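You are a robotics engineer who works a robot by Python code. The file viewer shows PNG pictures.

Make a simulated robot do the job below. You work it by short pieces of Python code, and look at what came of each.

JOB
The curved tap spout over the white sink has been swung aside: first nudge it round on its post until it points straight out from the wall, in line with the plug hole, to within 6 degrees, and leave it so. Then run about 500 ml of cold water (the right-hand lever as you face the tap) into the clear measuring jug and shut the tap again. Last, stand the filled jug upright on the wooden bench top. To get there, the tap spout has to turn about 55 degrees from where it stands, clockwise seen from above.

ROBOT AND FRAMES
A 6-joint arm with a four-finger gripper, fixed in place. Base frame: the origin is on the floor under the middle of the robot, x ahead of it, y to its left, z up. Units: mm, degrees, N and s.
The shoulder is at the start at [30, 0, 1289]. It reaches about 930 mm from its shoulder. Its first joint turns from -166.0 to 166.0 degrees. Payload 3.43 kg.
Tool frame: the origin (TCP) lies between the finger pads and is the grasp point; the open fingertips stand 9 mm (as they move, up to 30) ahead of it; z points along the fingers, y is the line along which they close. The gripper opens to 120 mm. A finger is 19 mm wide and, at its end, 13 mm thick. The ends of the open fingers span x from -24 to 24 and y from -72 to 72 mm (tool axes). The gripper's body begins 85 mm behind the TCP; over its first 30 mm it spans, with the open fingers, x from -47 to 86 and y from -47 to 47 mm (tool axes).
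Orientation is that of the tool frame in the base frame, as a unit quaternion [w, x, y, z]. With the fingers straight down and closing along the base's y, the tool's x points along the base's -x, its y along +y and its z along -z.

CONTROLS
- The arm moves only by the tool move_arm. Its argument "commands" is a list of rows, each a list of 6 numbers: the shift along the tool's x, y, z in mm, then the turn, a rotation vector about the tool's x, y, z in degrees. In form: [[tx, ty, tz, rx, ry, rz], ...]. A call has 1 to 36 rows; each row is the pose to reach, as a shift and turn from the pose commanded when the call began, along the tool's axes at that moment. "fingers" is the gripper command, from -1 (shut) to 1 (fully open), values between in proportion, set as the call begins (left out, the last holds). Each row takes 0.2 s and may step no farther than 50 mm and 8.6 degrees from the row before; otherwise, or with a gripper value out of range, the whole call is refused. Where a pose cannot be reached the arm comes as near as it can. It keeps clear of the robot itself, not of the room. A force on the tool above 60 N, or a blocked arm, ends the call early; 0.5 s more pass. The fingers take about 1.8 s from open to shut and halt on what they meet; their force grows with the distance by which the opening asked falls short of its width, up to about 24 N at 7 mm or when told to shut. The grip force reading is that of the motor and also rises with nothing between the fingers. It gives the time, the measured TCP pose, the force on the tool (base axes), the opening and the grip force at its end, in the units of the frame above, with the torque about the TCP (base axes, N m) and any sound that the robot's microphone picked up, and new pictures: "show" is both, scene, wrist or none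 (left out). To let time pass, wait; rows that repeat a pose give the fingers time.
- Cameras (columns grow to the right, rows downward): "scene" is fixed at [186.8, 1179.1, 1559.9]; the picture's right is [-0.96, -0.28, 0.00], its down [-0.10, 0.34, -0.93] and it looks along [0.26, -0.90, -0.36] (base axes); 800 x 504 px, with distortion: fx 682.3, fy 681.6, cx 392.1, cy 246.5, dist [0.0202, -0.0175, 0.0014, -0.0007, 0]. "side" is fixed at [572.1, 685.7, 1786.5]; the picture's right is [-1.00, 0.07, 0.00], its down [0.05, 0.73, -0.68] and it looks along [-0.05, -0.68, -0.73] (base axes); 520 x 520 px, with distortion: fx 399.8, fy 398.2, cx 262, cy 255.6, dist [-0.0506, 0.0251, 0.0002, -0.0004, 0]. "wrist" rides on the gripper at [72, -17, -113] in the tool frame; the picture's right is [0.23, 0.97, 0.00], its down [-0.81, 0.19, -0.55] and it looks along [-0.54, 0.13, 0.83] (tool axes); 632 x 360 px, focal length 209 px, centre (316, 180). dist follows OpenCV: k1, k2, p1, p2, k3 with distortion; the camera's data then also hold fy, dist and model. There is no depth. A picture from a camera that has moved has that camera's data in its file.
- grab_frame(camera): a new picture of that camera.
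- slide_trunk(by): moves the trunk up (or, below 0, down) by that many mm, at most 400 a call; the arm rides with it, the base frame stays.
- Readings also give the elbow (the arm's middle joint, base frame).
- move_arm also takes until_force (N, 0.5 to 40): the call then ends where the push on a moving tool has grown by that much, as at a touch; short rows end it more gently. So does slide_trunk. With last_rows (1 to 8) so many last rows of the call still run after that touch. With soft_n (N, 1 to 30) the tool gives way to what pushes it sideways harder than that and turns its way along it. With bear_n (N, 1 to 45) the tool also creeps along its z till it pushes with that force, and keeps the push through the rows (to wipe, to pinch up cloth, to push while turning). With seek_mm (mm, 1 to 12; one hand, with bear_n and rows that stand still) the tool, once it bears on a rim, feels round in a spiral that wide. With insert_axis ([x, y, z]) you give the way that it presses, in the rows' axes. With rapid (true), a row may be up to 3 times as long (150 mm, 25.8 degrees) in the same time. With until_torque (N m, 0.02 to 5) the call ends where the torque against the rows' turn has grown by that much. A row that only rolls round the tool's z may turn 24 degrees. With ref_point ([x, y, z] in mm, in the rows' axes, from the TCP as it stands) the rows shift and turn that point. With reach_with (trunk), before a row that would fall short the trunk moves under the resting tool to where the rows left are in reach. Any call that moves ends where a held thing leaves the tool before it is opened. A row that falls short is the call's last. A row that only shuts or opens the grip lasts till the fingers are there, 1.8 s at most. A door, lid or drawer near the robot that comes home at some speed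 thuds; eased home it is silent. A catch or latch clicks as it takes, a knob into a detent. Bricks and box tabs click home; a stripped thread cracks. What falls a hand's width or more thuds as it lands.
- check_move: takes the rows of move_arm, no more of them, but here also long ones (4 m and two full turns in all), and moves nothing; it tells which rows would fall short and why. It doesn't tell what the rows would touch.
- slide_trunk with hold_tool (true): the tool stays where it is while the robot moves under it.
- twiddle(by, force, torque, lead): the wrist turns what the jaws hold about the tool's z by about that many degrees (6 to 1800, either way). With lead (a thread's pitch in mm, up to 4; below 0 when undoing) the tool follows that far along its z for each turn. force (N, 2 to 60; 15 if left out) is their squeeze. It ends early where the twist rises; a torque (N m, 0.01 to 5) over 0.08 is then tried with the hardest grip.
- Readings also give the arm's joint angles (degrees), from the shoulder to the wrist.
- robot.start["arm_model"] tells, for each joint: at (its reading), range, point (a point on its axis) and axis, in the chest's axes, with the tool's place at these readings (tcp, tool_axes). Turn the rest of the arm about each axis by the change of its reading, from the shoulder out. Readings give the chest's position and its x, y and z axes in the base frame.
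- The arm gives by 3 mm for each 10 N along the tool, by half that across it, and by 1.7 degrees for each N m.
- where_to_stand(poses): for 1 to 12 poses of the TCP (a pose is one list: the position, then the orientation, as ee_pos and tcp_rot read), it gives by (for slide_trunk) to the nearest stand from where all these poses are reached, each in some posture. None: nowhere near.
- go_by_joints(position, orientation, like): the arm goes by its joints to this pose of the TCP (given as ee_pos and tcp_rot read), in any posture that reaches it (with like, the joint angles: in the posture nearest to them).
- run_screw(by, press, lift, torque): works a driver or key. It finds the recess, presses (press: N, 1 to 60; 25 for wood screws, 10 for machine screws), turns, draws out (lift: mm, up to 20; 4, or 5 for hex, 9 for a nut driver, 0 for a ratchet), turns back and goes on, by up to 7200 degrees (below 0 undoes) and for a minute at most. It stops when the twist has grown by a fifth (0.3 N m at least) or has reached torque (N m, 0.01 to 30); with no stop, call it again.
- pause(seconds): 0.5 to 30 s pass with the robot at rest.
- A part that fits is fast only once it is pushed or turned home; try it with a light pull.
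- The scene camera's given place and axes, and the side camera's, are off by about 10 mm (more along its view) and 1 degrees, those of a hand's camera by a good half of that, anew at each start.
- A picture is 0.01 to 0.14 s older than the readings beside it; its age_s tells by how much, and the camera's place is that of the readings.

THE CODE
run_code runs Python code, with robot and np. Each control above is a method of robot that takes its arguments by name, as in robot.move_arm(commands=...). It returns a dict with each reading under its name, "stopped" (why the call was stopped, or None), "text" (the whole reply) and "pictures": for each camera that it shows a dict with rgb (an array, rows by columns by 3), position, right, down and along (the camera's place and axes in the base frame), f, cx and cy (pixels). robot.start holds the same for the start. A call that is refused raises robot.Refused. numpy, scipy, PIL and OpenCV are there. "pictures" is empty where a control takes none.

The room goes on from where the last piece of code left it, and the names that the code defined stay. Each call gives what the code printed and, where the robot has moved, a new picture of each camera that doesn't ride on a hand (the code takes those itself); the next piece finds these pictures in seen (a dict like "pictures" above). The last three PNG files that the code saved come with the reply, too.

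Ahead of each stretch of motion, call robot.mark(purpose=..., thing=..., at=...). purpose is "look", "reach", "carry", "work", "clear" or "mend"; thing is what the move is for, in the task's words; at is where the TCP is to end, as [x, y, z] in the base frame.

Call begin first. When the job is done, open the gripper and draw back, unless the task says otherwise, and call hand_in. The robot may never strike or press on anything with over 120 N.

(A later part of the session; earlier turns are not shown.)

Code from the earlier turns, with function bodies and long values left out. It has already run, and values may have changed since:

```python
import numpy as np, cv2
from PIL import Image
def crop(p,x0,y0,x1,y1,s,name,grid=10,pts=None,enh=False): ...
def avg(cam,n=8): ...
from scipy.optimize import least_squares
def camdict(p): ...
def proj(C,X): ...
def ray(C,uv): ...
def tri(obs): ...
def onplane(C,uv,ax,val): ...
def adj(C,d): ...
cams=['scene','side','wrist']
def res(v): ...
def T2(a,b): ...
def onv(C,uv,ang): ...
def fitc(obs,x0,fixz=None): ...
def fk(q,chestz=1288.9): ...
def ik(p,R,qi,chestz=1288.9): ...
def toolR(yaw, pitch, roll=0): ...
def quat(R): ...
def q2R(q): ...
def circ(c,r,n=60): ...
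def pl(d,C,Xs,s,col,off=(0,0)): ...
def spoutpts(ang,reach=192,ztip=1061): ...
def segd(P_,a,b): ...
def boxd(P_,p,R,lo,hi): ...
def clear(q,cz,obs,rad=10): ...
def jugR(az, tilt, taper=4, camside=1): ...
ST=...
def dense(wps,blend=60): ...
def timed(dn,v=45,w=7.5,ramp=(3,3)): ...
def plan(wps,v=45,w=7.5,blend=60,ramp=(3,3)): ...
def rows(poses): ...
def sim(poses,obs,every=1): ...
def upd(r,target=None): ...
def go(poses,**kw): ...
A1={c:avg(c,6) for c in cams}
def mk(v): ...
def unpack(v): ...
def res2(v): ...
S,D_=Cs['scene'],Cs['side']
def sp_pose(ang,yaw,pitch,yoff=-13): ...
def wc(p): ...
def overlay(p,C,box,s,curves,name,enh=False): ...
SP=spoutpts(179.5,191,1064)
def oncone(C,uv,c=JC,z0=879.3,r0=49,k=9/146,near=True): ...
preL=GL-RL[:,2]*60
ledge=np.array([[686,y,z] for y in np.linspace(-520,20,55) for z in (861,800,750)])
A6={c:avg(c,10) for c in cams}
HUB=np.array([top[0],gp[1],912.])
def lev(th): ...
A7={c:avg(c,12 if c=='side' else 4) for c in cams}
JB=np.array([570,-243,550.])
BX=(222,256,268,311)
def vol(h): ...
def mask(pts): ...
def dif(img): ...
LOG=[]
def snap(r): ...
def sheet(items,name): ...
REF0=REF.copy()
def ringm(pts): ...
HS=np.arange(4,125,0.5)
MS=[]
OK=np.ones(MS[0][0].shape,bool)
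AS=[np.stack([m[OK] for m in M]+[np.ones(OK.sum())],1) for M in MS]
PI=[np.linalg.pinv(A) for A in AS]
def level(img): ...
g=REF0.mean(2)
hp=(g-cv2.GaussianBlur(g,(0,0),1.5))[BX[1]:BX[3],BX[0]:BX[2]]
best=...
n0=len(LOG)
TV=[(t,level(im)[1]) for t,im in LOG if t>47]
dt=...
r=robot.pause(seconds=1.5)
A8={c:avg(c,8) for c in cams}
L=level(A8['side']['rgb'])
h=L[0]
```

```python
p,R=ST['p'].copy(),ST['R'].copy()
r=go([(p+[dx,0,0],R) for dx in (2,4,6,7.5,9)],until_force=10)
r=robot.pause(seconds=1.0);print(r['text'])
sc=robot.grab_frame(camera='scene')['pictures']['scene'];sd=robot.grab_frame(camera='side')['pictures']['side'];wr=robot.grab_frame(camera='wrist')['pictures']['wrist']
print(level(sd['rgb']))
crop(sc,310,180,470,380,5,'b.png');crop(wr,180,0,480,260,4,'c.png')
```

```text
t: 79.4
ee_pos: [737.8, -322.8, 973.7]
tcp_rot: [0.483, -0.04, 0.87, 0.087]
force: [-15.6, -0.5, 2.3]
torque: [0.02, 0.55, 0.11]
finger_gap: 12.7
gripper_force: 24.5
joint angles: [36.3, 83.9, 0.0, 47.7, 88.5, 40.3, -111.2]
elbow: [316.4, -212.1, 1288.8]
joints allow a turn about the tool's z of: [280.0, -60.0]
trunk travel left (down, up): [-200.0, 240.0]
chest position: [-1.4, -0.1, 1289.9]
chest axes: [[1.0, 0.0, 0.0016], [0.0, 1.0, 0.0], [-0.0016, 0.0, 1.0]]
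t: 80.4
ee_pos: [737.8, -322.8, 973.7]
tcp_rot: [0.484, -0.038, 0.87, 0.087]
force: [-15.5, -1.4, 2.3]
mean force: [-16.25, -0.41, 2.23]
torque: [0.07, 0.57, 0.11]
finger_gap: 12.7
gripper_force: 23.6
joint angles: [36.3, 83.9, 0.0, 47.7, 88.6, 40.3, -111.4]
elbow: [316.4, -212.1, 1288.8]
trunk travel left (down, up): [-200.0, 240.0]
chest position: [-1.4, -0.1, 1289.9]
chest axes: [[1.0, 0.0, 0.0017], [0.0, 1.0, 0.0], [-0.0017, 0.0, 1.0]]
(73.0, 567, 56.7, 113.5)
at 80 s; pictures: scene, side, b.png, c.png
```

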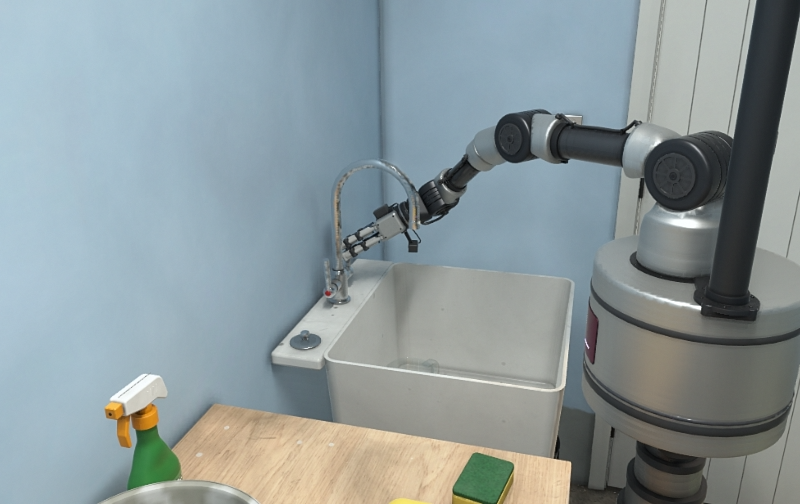

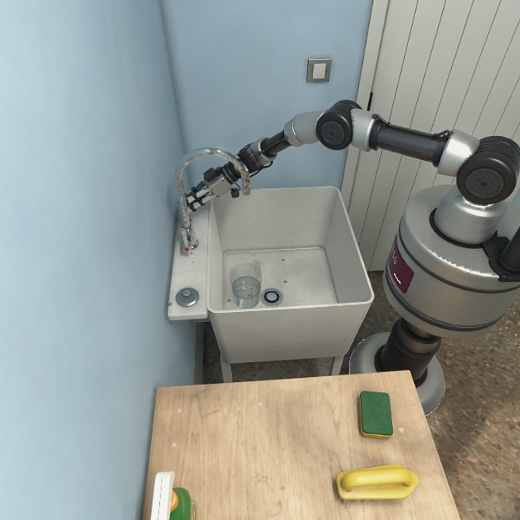

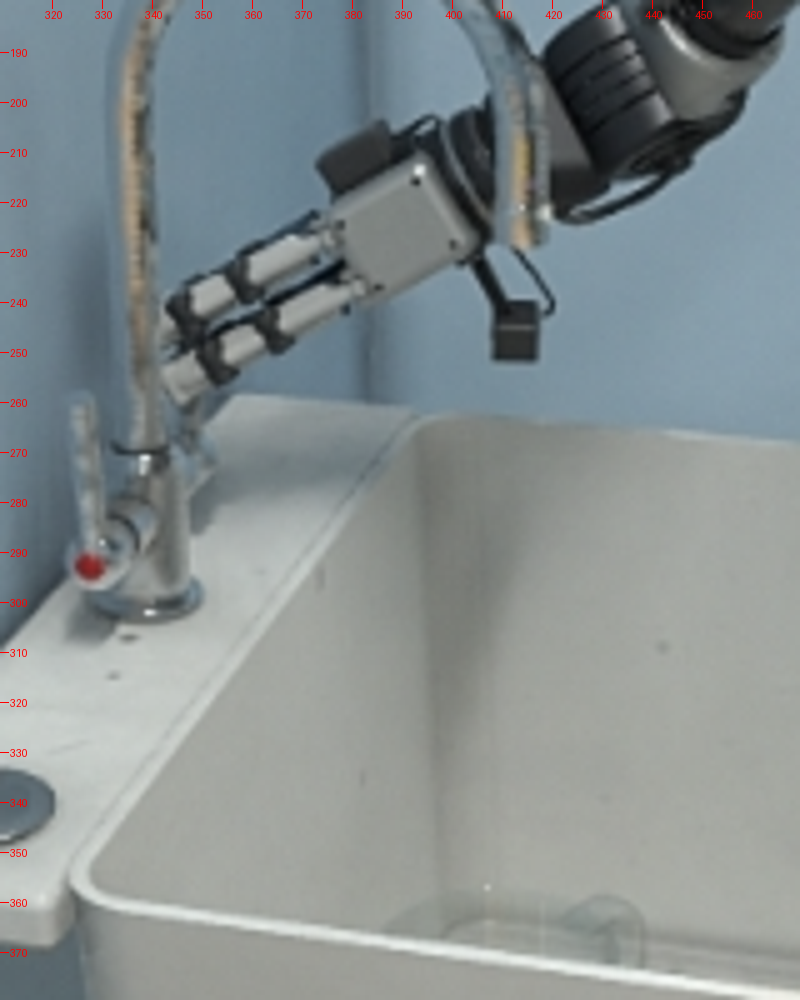

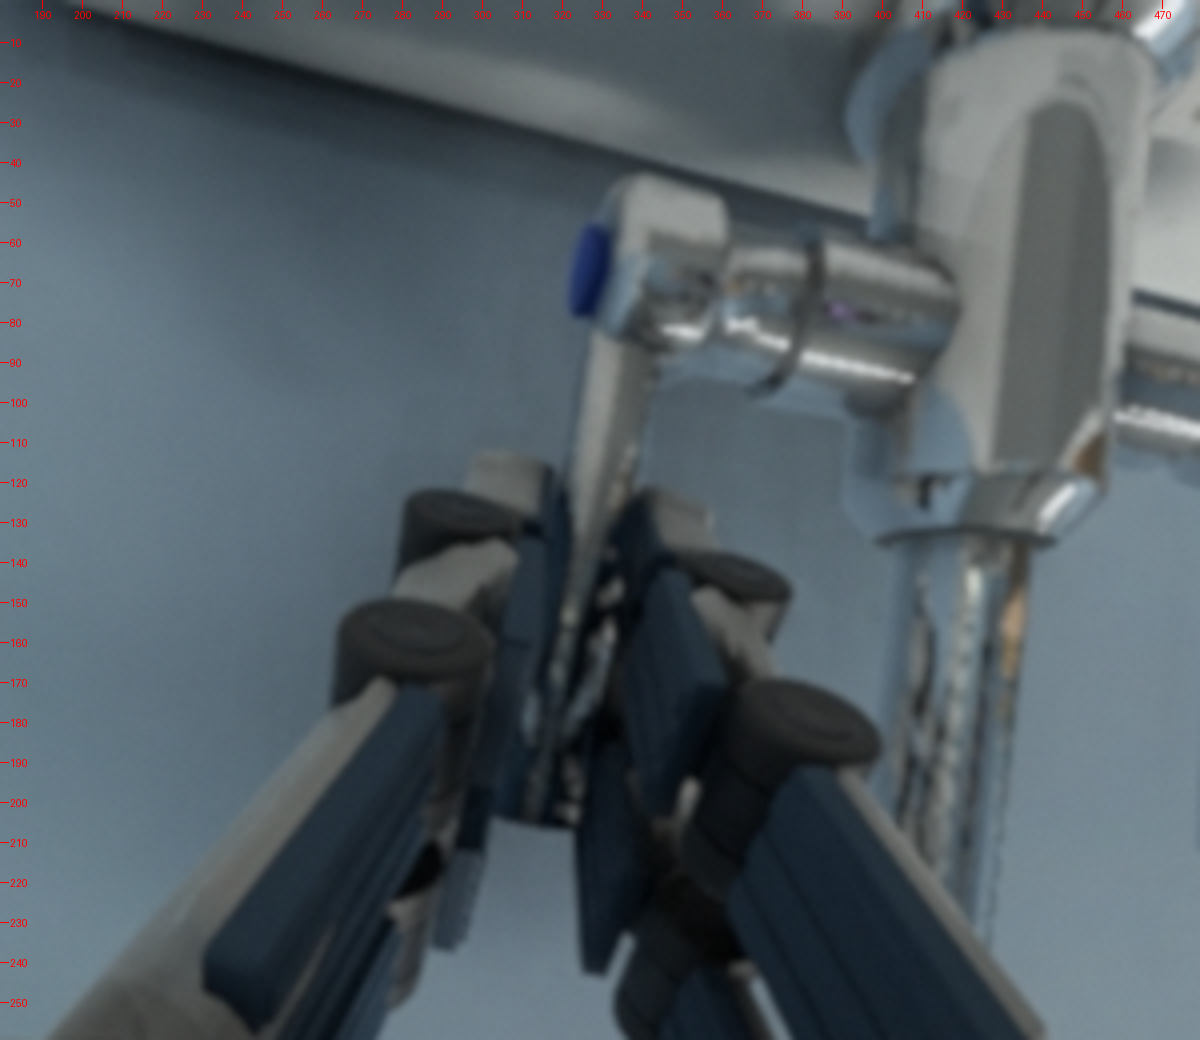

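```python
A9={c:avg(c,8) for c in cams}
print(level(A9['side']['rgb']))
ims=[]
for A in (A7,A8,A9):
    crop(A['wrist'],290,170,340,220,8,'t.png',enh=True);ims.append(np.array(Image.open('t.png')))
Image.fromarray(np.hstack(ims)).save('a.png')
ims=[]
for A in (A1,A7,A8,A9):
    crop(A['scene'],330,228,365,283,10,'t.png',enh=True);ims.append(np.array(Image.open('t.png')))
Image.fromarray(np.hstack(ims)).save('b.png')
def rodang(A,uv):
    C=wc(A['wrist']);d=ray(C,uv);ts=np.linspace(60,220,1601);Q=C['c']+ts[:,None]*d
    f=np.hypot(Q[:,0]-HUB[0],Q[:,2]-HUB[2])-83.4;i=np.where(np.diff(np.sign(f)))[0]
    return [(round(float(np.degrees(np.arctan2(HUB[0]-Q[j,0],Q[j,2]-HUB[2]))),1),Q[j].round(0)) for j in i],d.round(2)
for A,uv in ((A7,(311,204.5)),(A8,(313,205)),(A9,(313,205.7))): print(rodang(A,uv))
```

```text
(73.0, 567, 56.3, 113.0)
([(19.6, array([ 717., -331.,  991.])), (7.4, array([ 734., -326.,  995.]))], array([0.94, 0.25, 0.23]))
([], array([0.95, 0.26, 0.17]))
([(10.2, array([ 730., -326.,  994.])), (9.6, array([ 731., -326.,  994.]))], array([0.95, 0.26, 0.16]))
at 80 s; pictures: a.png, t.png, b.png
```

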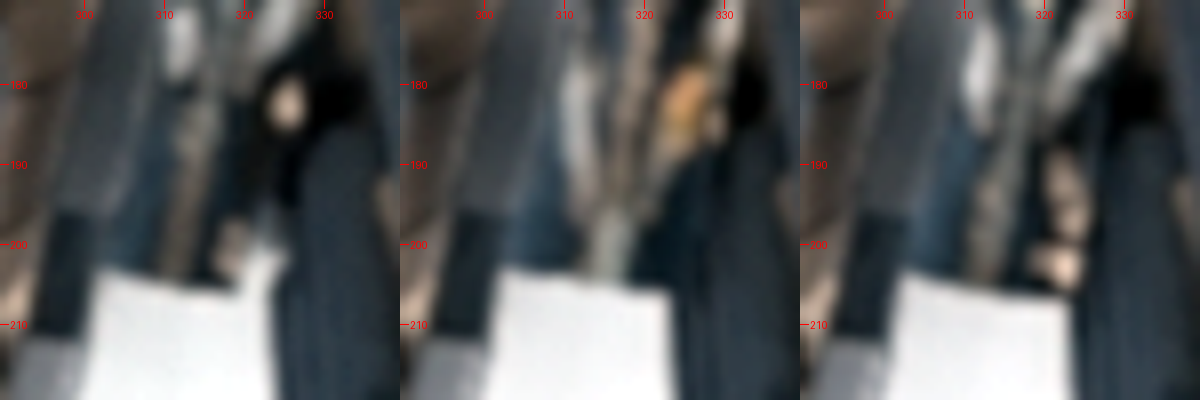

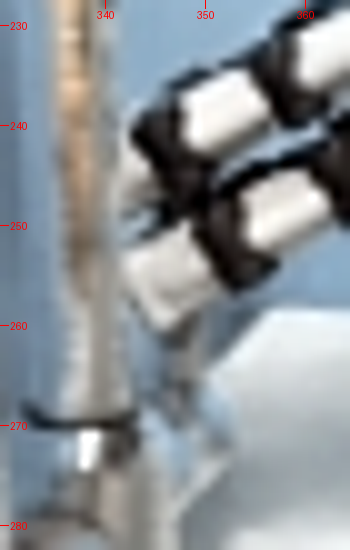

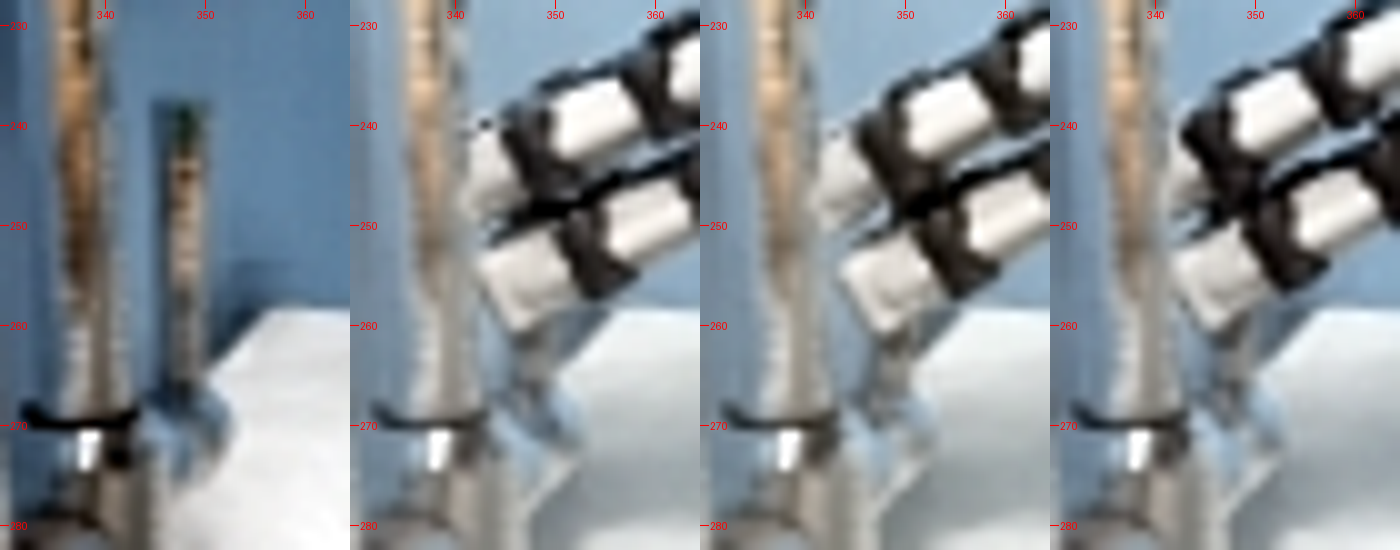

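```python
robot.mark(purpose='clear',thing='cold lever',at=list(map(float,preL)))
p,R=ST['p'].copy(),ST['R'].copy();print(p)
r=go([(p,R)],fingers=-0.33)
ps=plan([(preL,toolR(12,27))],v=26,ramp=(1.5,1.5));sim(ps,SP)
r=go(ps)
B1={c:avg(c,8) for c in cams};print(level(B1['side']['rgb']))
ims=[]
for A in (A6,B1):
    crop(A['wrist'],290,40,380,170,7,'t.png',enh=True);ims.append(np.array(Image.open('t.png')))
Image.fromarray(np.hstack(ims)).save('a.png')
ims=[]
for A in (A6,B1):
    crop(A['scene'],320,228,365,300,12,'t.png',enh=True);ims.append(np.array(Image.open('t.png')))
Image.fromarray(np.hstack(ims)).save('t.png')
crop(robot.grab_frame(camera='scene')['pictures']['scene'],310,180,470,380,5,'b.png')
```

```text
[ 741.  -322.7  973. ]
t: 82.0
ee_pos: [737.9, -322.7, 973.6]
tcp_rot: [0.482, -0.038, 0.871, 0.086]
force: [0.3, 0.7, 0.2]
mean force: [-0.28, -0.27, 0.7]
torque: [-0.02, 0.05, 0.01]
finger_gap: 40.2
gripper_force: 0.1
joint angles: [36.4, 83.4, 0.0, 48.5, 88.9, 40.3, -111.8]
elbow: [317.0, -212.1, 1292.8]
joints allow a turn about the tool's z of: [280.0, -50.0]
trunk travel left (down, up): [-200.0, 240.0]
chest position: [-0.6, 1.6, 1289.4]
chest axes: [[1.0, 0.0, 0.0], [0.0, 1.0, 0.0], [0.0, 0.0, 1.0]]
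4 rows; ik err 0.0 max dq 10.0 end q [  41.   74.    0.   68.  101.   47. -138.] {'fore': 61, 'wrist': 63, 'neck': 65, 'body': 58, 'cam': 103}
t: 83.4
ee_pos: [687.6, -333.7, 1001.6]
tcp_rot: [0.525, -0.087, 0.845, 0.058]
force: [0.7, 0.0, -0.4]
torque: [0.02, -0.02, -0.03]
finger_gap: 40.2
gripper_force: 0.1
joint angles: [40.9, 74.9, 0.0, 66.8, 101.6, 47.1, -136.9]
elbow: [292.9, -230.1, 1345.0]
joints allow a turn about the tool's z of: [310.0, -30.0]
trunk travel left (down, up): [-200.0, 240.0]
chest position: [-0.6, 1.6, 1289.4]
chest axes: [[1.0, 0.0, 0.0], [0.0, 1.0, 0.0], [0.0, 0.0, 1.0]]
(73.5, 571, 55.6, 112.9)
at 83 s; pictures: scene, side, a.png, t.png, b.png
```

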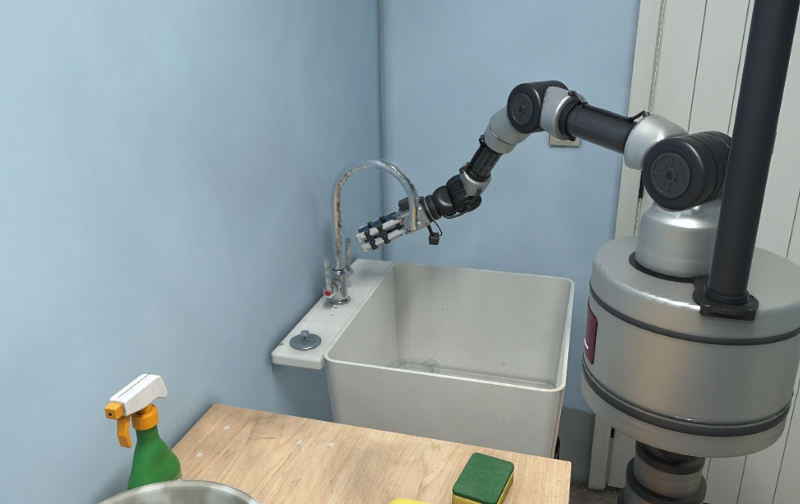

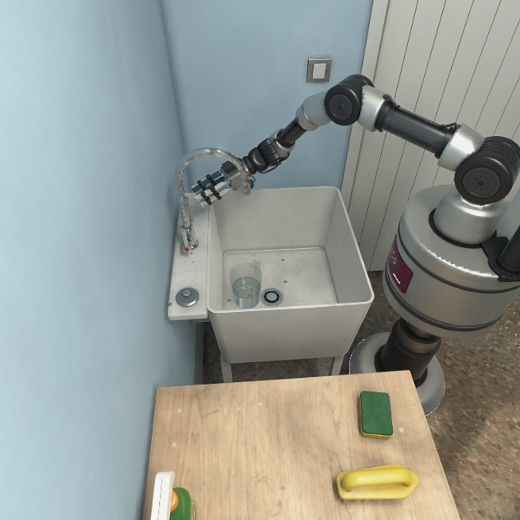

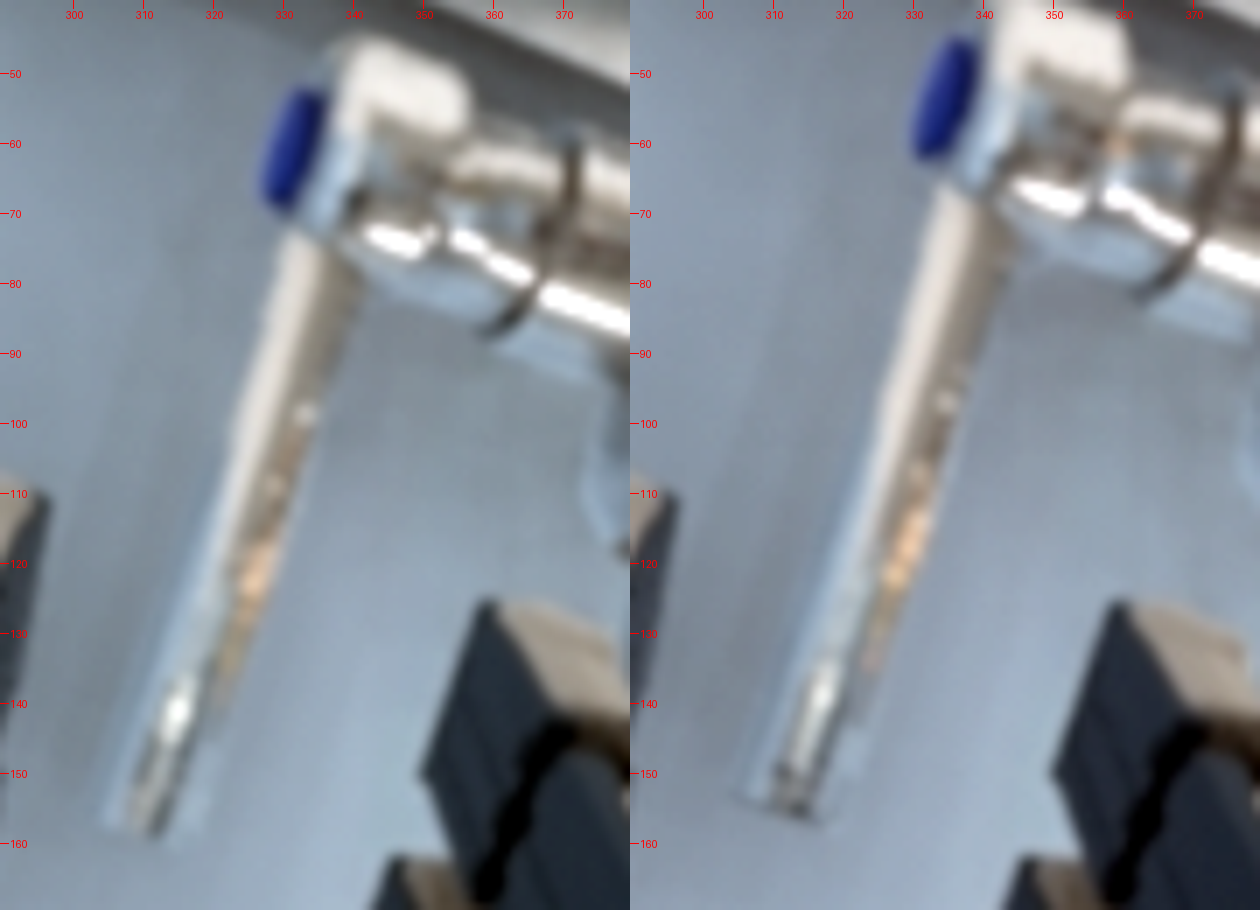

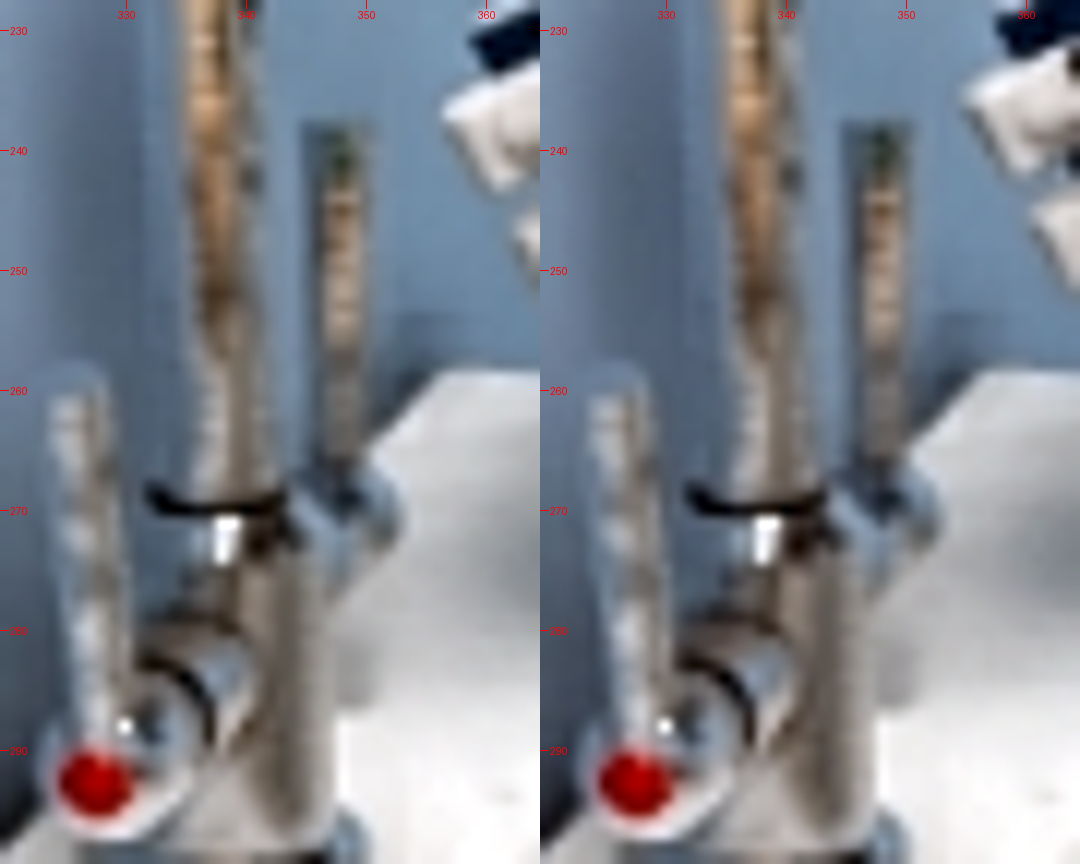

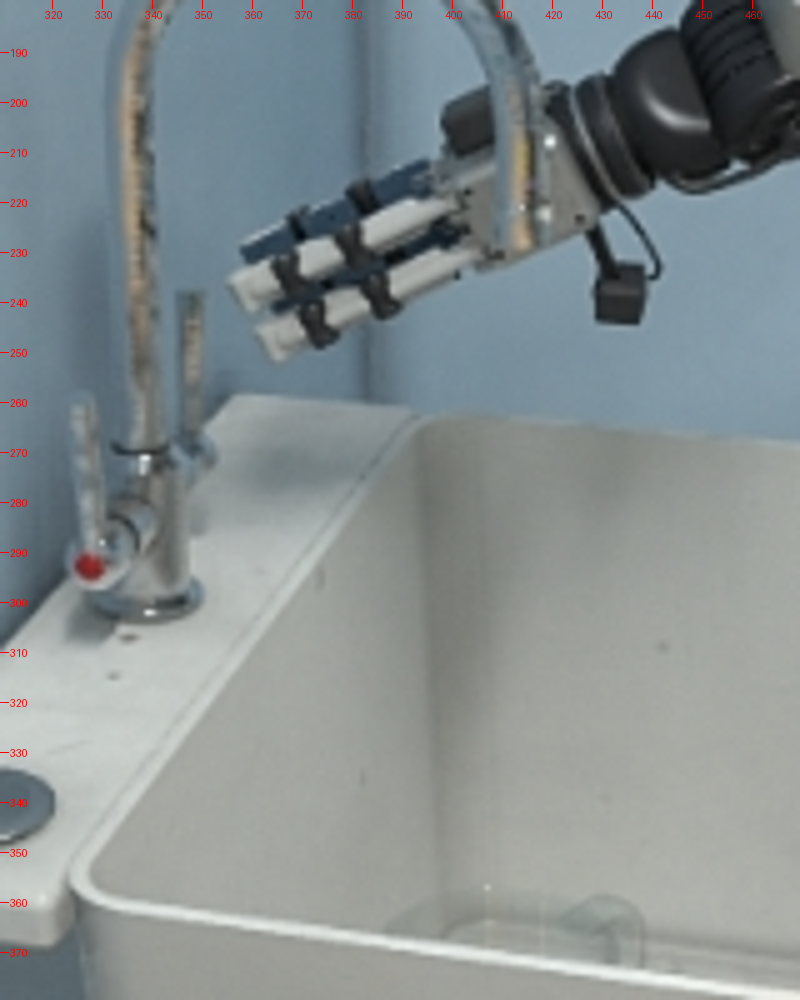

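```python
ST['p'],ST['R']=ST['pm'].copy(),ST['Rm'].copy()
print('cam now',B1['wrist']['position'],'from last reading',ST['pm']+ST['Rm']@np.array([72,-17,-113]))
RJ2=jugR(180,0,3.5,-1);G2=np.array([570-55,-244,550.3+146-18]);pre2=G2-RJ2[:,2]*60
ps=plan([([580,-352,975],toolR(18,40),50),([470,-335,840],toolR(60,72),70),([485,-270,750],RJ2,30),(pre2,RJ2)],v=44,ramp=(3,3))
sim(ps,SP)
hd=np.array([[570+rr*np.cos(np.radians(a)),-244+rr*np.sin(np.radians(a)),696] for rr in (65,80,100) for a in (230,240,250)])
jug_obs=np.r_[circ([570,-244,696],59),hd]
print([round(boxd(jug_obs,a,B,[-24,-42,-85],[24,42,29])) for a,B in ps])
print([round(boxd(ledge,a,B,[-24,-42,-85],[24,42,29])) for a,B in ps])
print(robot.check_move(commands=rows(ps))['text'])
robot.mark(purpose='reach',thing='measuring jug',at=list(map(float,pre2)))
r=go(ps);print(pre2,quat(RJ2))
B2={c:avg(c,4) for c in cams};W7=wc(B2['wrist'])
jugc=[(circ([570,-244,696],58),(255,0,0))]+[(circ([570,-244,550+h],48.4+0.0616*h),c) for h,c in ((65.3,(0,255,0)),)]
overlay(B2['wrist'],W7,(130,0,430,240),5,jugc,'a.png',enh=True)
```

```text
cam now [ 560.7 -378.2  986.9] from last reading [ 560.82782418 -377.91258306  986.90092056]
18 rows; ik err 0.0 max dq 9.0 end q [  28.   88.    0.   67.    4.   22. -122.] {'fore': 26, 'wrist': 33, 'neck': 48, 'body': 57, 'cam': 106}
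[278, 268, 255, 239, 220, 201, 182, 165, 149, 134, 117, 98, 79, 60, 43, 25, 16, 13]
[105, 99, 97, 106, 112, 110, 110, 116, 128, 142, 153, 157, 161, 159, 158, 150, 138, 133]
every row is in reach
t: 87.3
ee_pos: [510.4, -247.8, 740.1]
tcp_rot: [-0.021, 0.707, -0.707, 0.021]
force: [0.0, -0.2, 0.1]
torque: [-0.02, -0.02, -0.04]
finger_gap: 40.2
gripper_force: 0.1
joint angles: [27.9, 87.6, 0.0, 67.1, 4.0, 22.4, -121.7]
elbow: [344.3, -165.5, 1266.1]
joints allow a turn about the tool's z of: [290.0, -50.0]
trunk travel left (down, up): [-200.0, 240.0]
chest position: [-0.6, 1.7, 1289.5]
chest axes: [[1.0, 0.0, 0.0], [0.0, 1.0, -0.0001], [0.0, 0.0001, 1.0]]
[ 511.33708763 -244.          738.18808791] [np.float64(0.021593989778020562), np.float64(-0.7067769801043797), np.float64(0.7067769801043797), np.float64(-0.02159398977802057)]
at 87 s; pictures: scene, side, a.png
```

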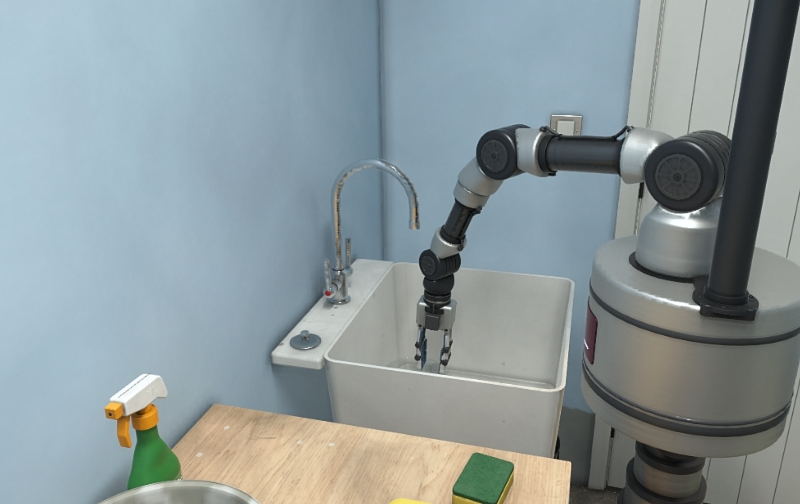

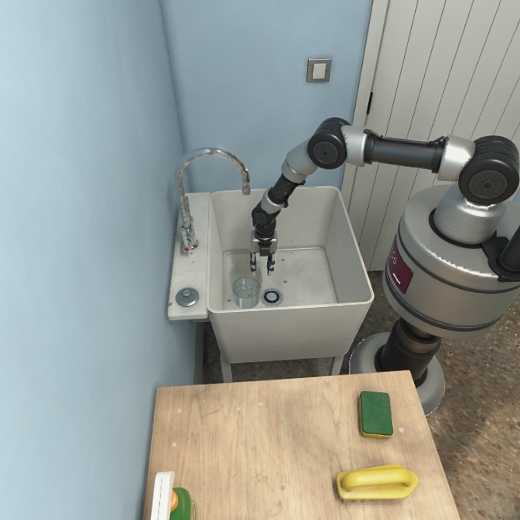

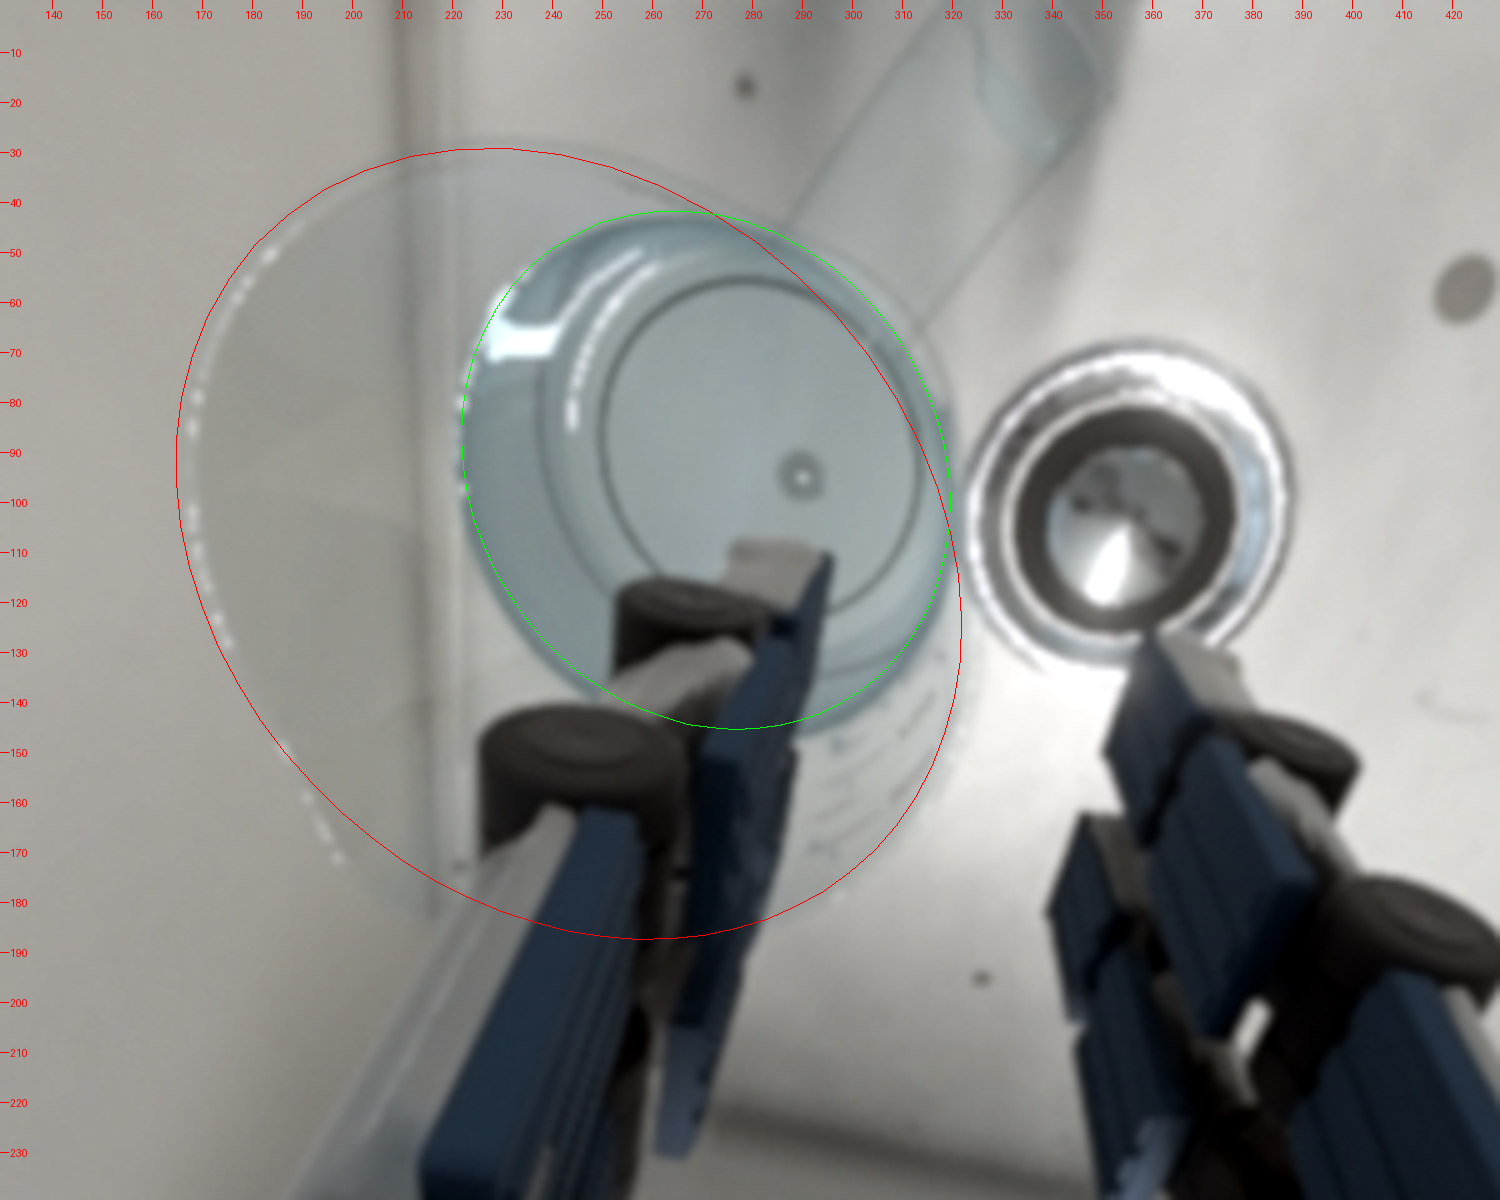

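```python
ST['p'],ST['R']=ST['pm'].copy(),ST['Rm'].copy()
G2=np.array([568.8-54.8,-243.5,677.0])
robot.mark(purpose='reach',thing='measuring jug',at=list(map(float,G2)))
r=go(plan([(G2,RJ2)],v=24,ramp=(1.5,2)))
if r['stopped'] is None:
    r=go([(G2,RJ2)],fingers=-1)
    up=G2+[-6,3,28]
    robot.mark(purpose='carry',thing='measuring jug',at=list(map(float,up)))
    r=go(plan([(up,RJ2)],v=10,ramp=(2,2)))
    r=robot.pause(seconds=2.5);print(r['text'])
B3={c:avg(c,4) for c in cams};W8=wc(B3['wrist'])
jb=ST['pm']+[54.8,0,-126.7]
jugc=[(circ(jb+[0,0,146],58),(255,0,0)),(circ(jb,48),(0,255,0))]
overlay(B3['wrist'],W8,(60,0,460,300),3,jugc,'a.png',enh=True)
overlay(B3['side'],D_,(200,220,310,330),8,jugc,'b.png')
```

```text
t: 88.7
ee_pos: [514.5, -243.9, 678.2]
tcp_rot: [0.021, -0.706, 0.707, -0.02]
force: [0.5, 0.5, 0.0]
torque: [-0.02, 0.01, -0.01]
finger_gap: 40.2
gripper_force: 0.0
joint angles: [27.3, 99.3, 0.0, 52.7, 3.7, 25.1, -120.7]
elbow: [336.3, -159.1, 1197.5]
joints allow a turn about the tool's z of: [290.0, -50.0]
trunk travel left (down, up): [-200.0, 240.0]
chest position: [-0.5, 1.6, 1289.5]
chest axes: [[1.0, 0.0, 0.0], [0.0, 1.0, 0.0], [0.0, 0.0, 1.0]]
t: 89.7
ee_pos: [514.6, -244.3, 678.3]
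tcp_rot: [0.021, -0.706, 0.707, -0.02]
force: [-0.1, -0.7, -0.2]
mean force: [0.23, -0.52, 0.04]
torque: [-0.02, 0.01, -0.05]
finger_gap: 8.4
gripper_force: 24.2
joint angles: [27.4, 99.3, 0.0, 52.8, 3.7, 25.0, -120.6]
elbow: [337.6, -154.9, 1197.1]
joints allow a turn about the tool's z of: [290.0, -50.0]
trunk travel left (down, up): [-200.0, 240.0]
chest position: [-0.6, 1.5, 1289.5]
chest axes: [[1.0, 0.0, 0.0], [0.0, 1.0, 0.0], [0.0, 0.0, 1.0]]
t: 91.1
ee_pos: [508.7, -238.1, 705.5]
tcp_rot: [-0.021, 0.707, -0.706, 0.021]
force: [0.5, -0.4, -6.9]
torque: [0.04, 0.37, -0.03]
finger_gap: 8.4
gripper_force: 23.7
joint angles: [27.3, 93.0, 0.0, 62.2, 4.0, 21.9, -121.0]
elbow: [339.9, -161.6, 1234.0]
joints allow a turn about the tool's z of: [290.0, -50.0]
trunk travel left (down, up): [-200.0, 240.0]
chest position: [0.2, -0.8, 1289.6]
chest axes: [[1.0, 0.0, -0.0005], [0.0, 1.0, 0.0002], [0.0005, -0.0002, 1.0]]
t: 93.6
ee_pos: [508.7, -238.0, 705.3]
tcp_rot: [-0.021, 0.707, -0.706, 0.021]
force: [0.3, 0.7, -6.2]
mean force: [-0.02, 0.0, -6.88]
torque: [0.01, 0.33, 0.0]
finger_gap: 8.4
gripper_force: 23.8
joint angles: [27.3, 93.0, 0.0, 62.2, 4.1, 21.9, -121.0]
elbow: [339.9, -161.6, 1234.0]
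trunk travel left (down, up): [-200.0, 240.0]
chest position: [0.1, -0.8, 1289.6]
chest axes: [[1.0, 0.0, -0.0004], [0.0, 1.0, 0.0002], [0.0004, -0.0002, 1.0]]
at 94 s; pictures: scene, side, a.png, b.png
```

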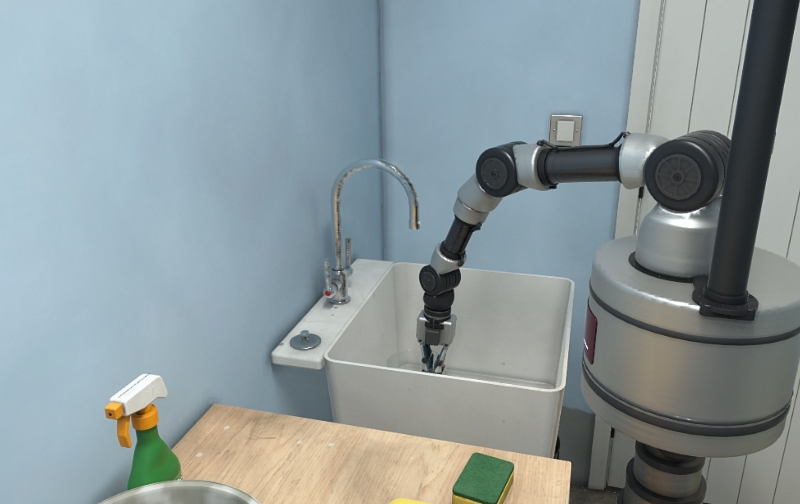

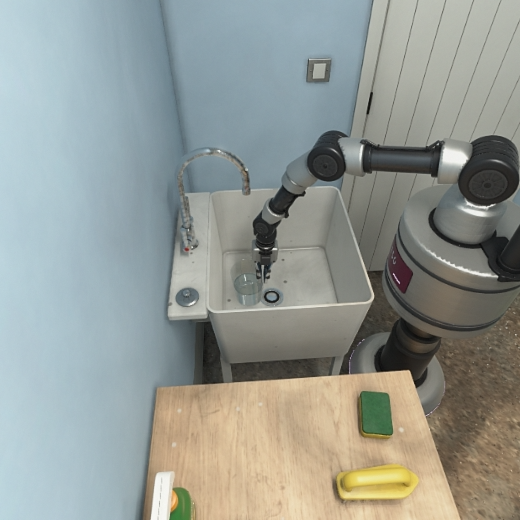

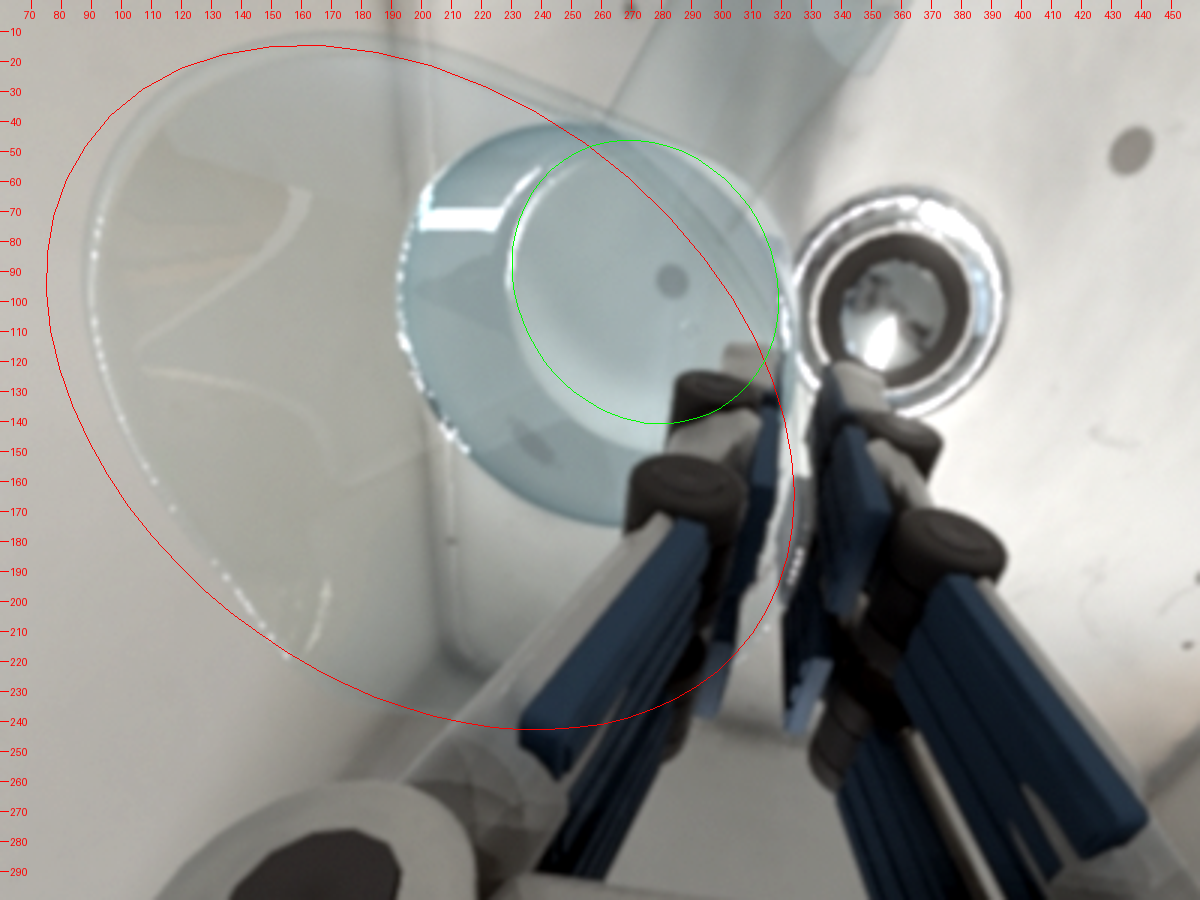

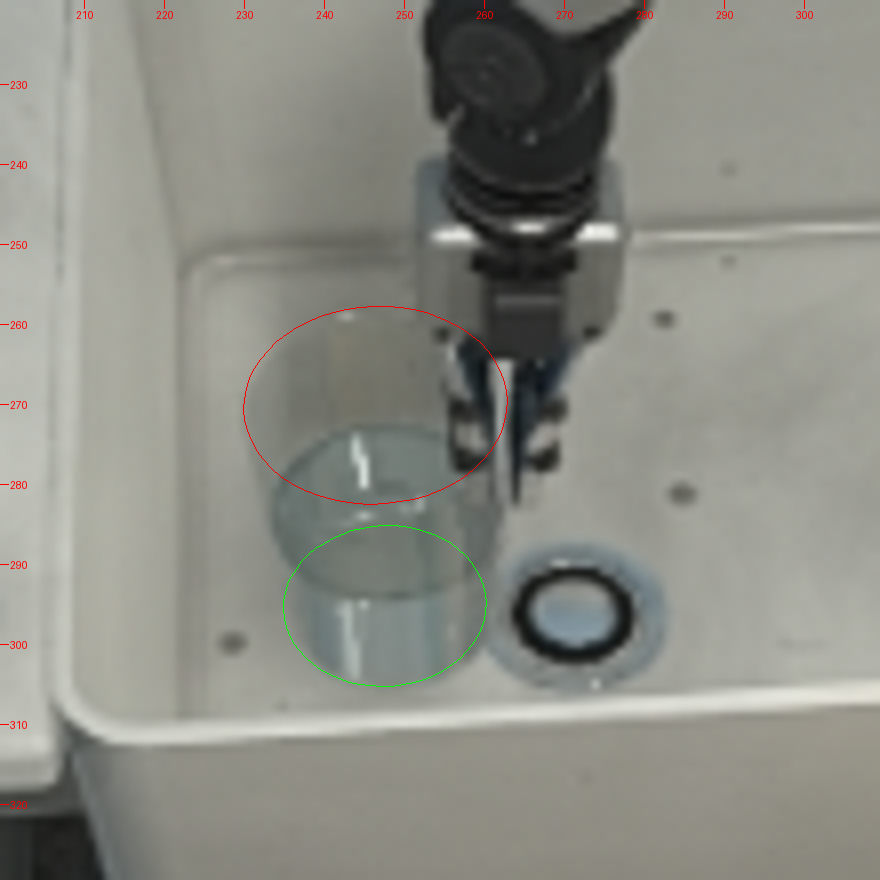

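```python
c=np.array([568.8,-243.5,550.3])
def arcp(c,h,a0,a1,r0=49.0): 
    a=np.radians(np.linspace(a0,a1,20));rr=r0+0.0616*h;return np.stack([c[0]+rr*np.cos(a),c[1]+rr*np.sin(a),np.full(20,c[2]+h)],1)
overlay(B2['wrist'],W7,(275,120,335,190),14,[(arcp(c,h,128,140),(255,0,0)) for h in (65.3,80,94.2,107.3,120)],'a.png',enh=True)
crop(B2['wrist'],275,120,335,190,14,'b.png',enh=True)
# water's edge in both wrist pictures
def fit_edge(C,uvs,c0):
    def r(v): return np.array([np.hypot(*(onplane(C,uv,2,c0[2]+v[2])[:2]-v[:2]))-(48.4+0.0616*v[2]) for uv in uvs])
    s=least_squares(r,[c0[0],c0[1],70]);return s.x.round(1),s.fun.round(1)
print(fit_edge(W7,[(221,90),(232,55),(262,42),(285,46),(319,85),(320,110),(305,139),(290,147),(240,136),(226,114)],c))
print(fit_edge(W8,[(191.5,95),(202,62),(250,40),(225,46),(214,149),(245,171),(266,175),(324,105),(320,82)],jb))
```

```text
(array([ 568.3, -243.6,   73.1]), array([-1.4,  0.2, -0. ,  0.5,  0.5, -0.7, -0.3, -0.4,  2.1, -0.6]))
(array([ 558.7, -238.8,   71.2]), array([ 0.7,  0.4, -0.5, -1.1, -0.1,  0.3, -0.6, -1. ,  1.8]))
at 94 s; pictures: a.png, b.png
```

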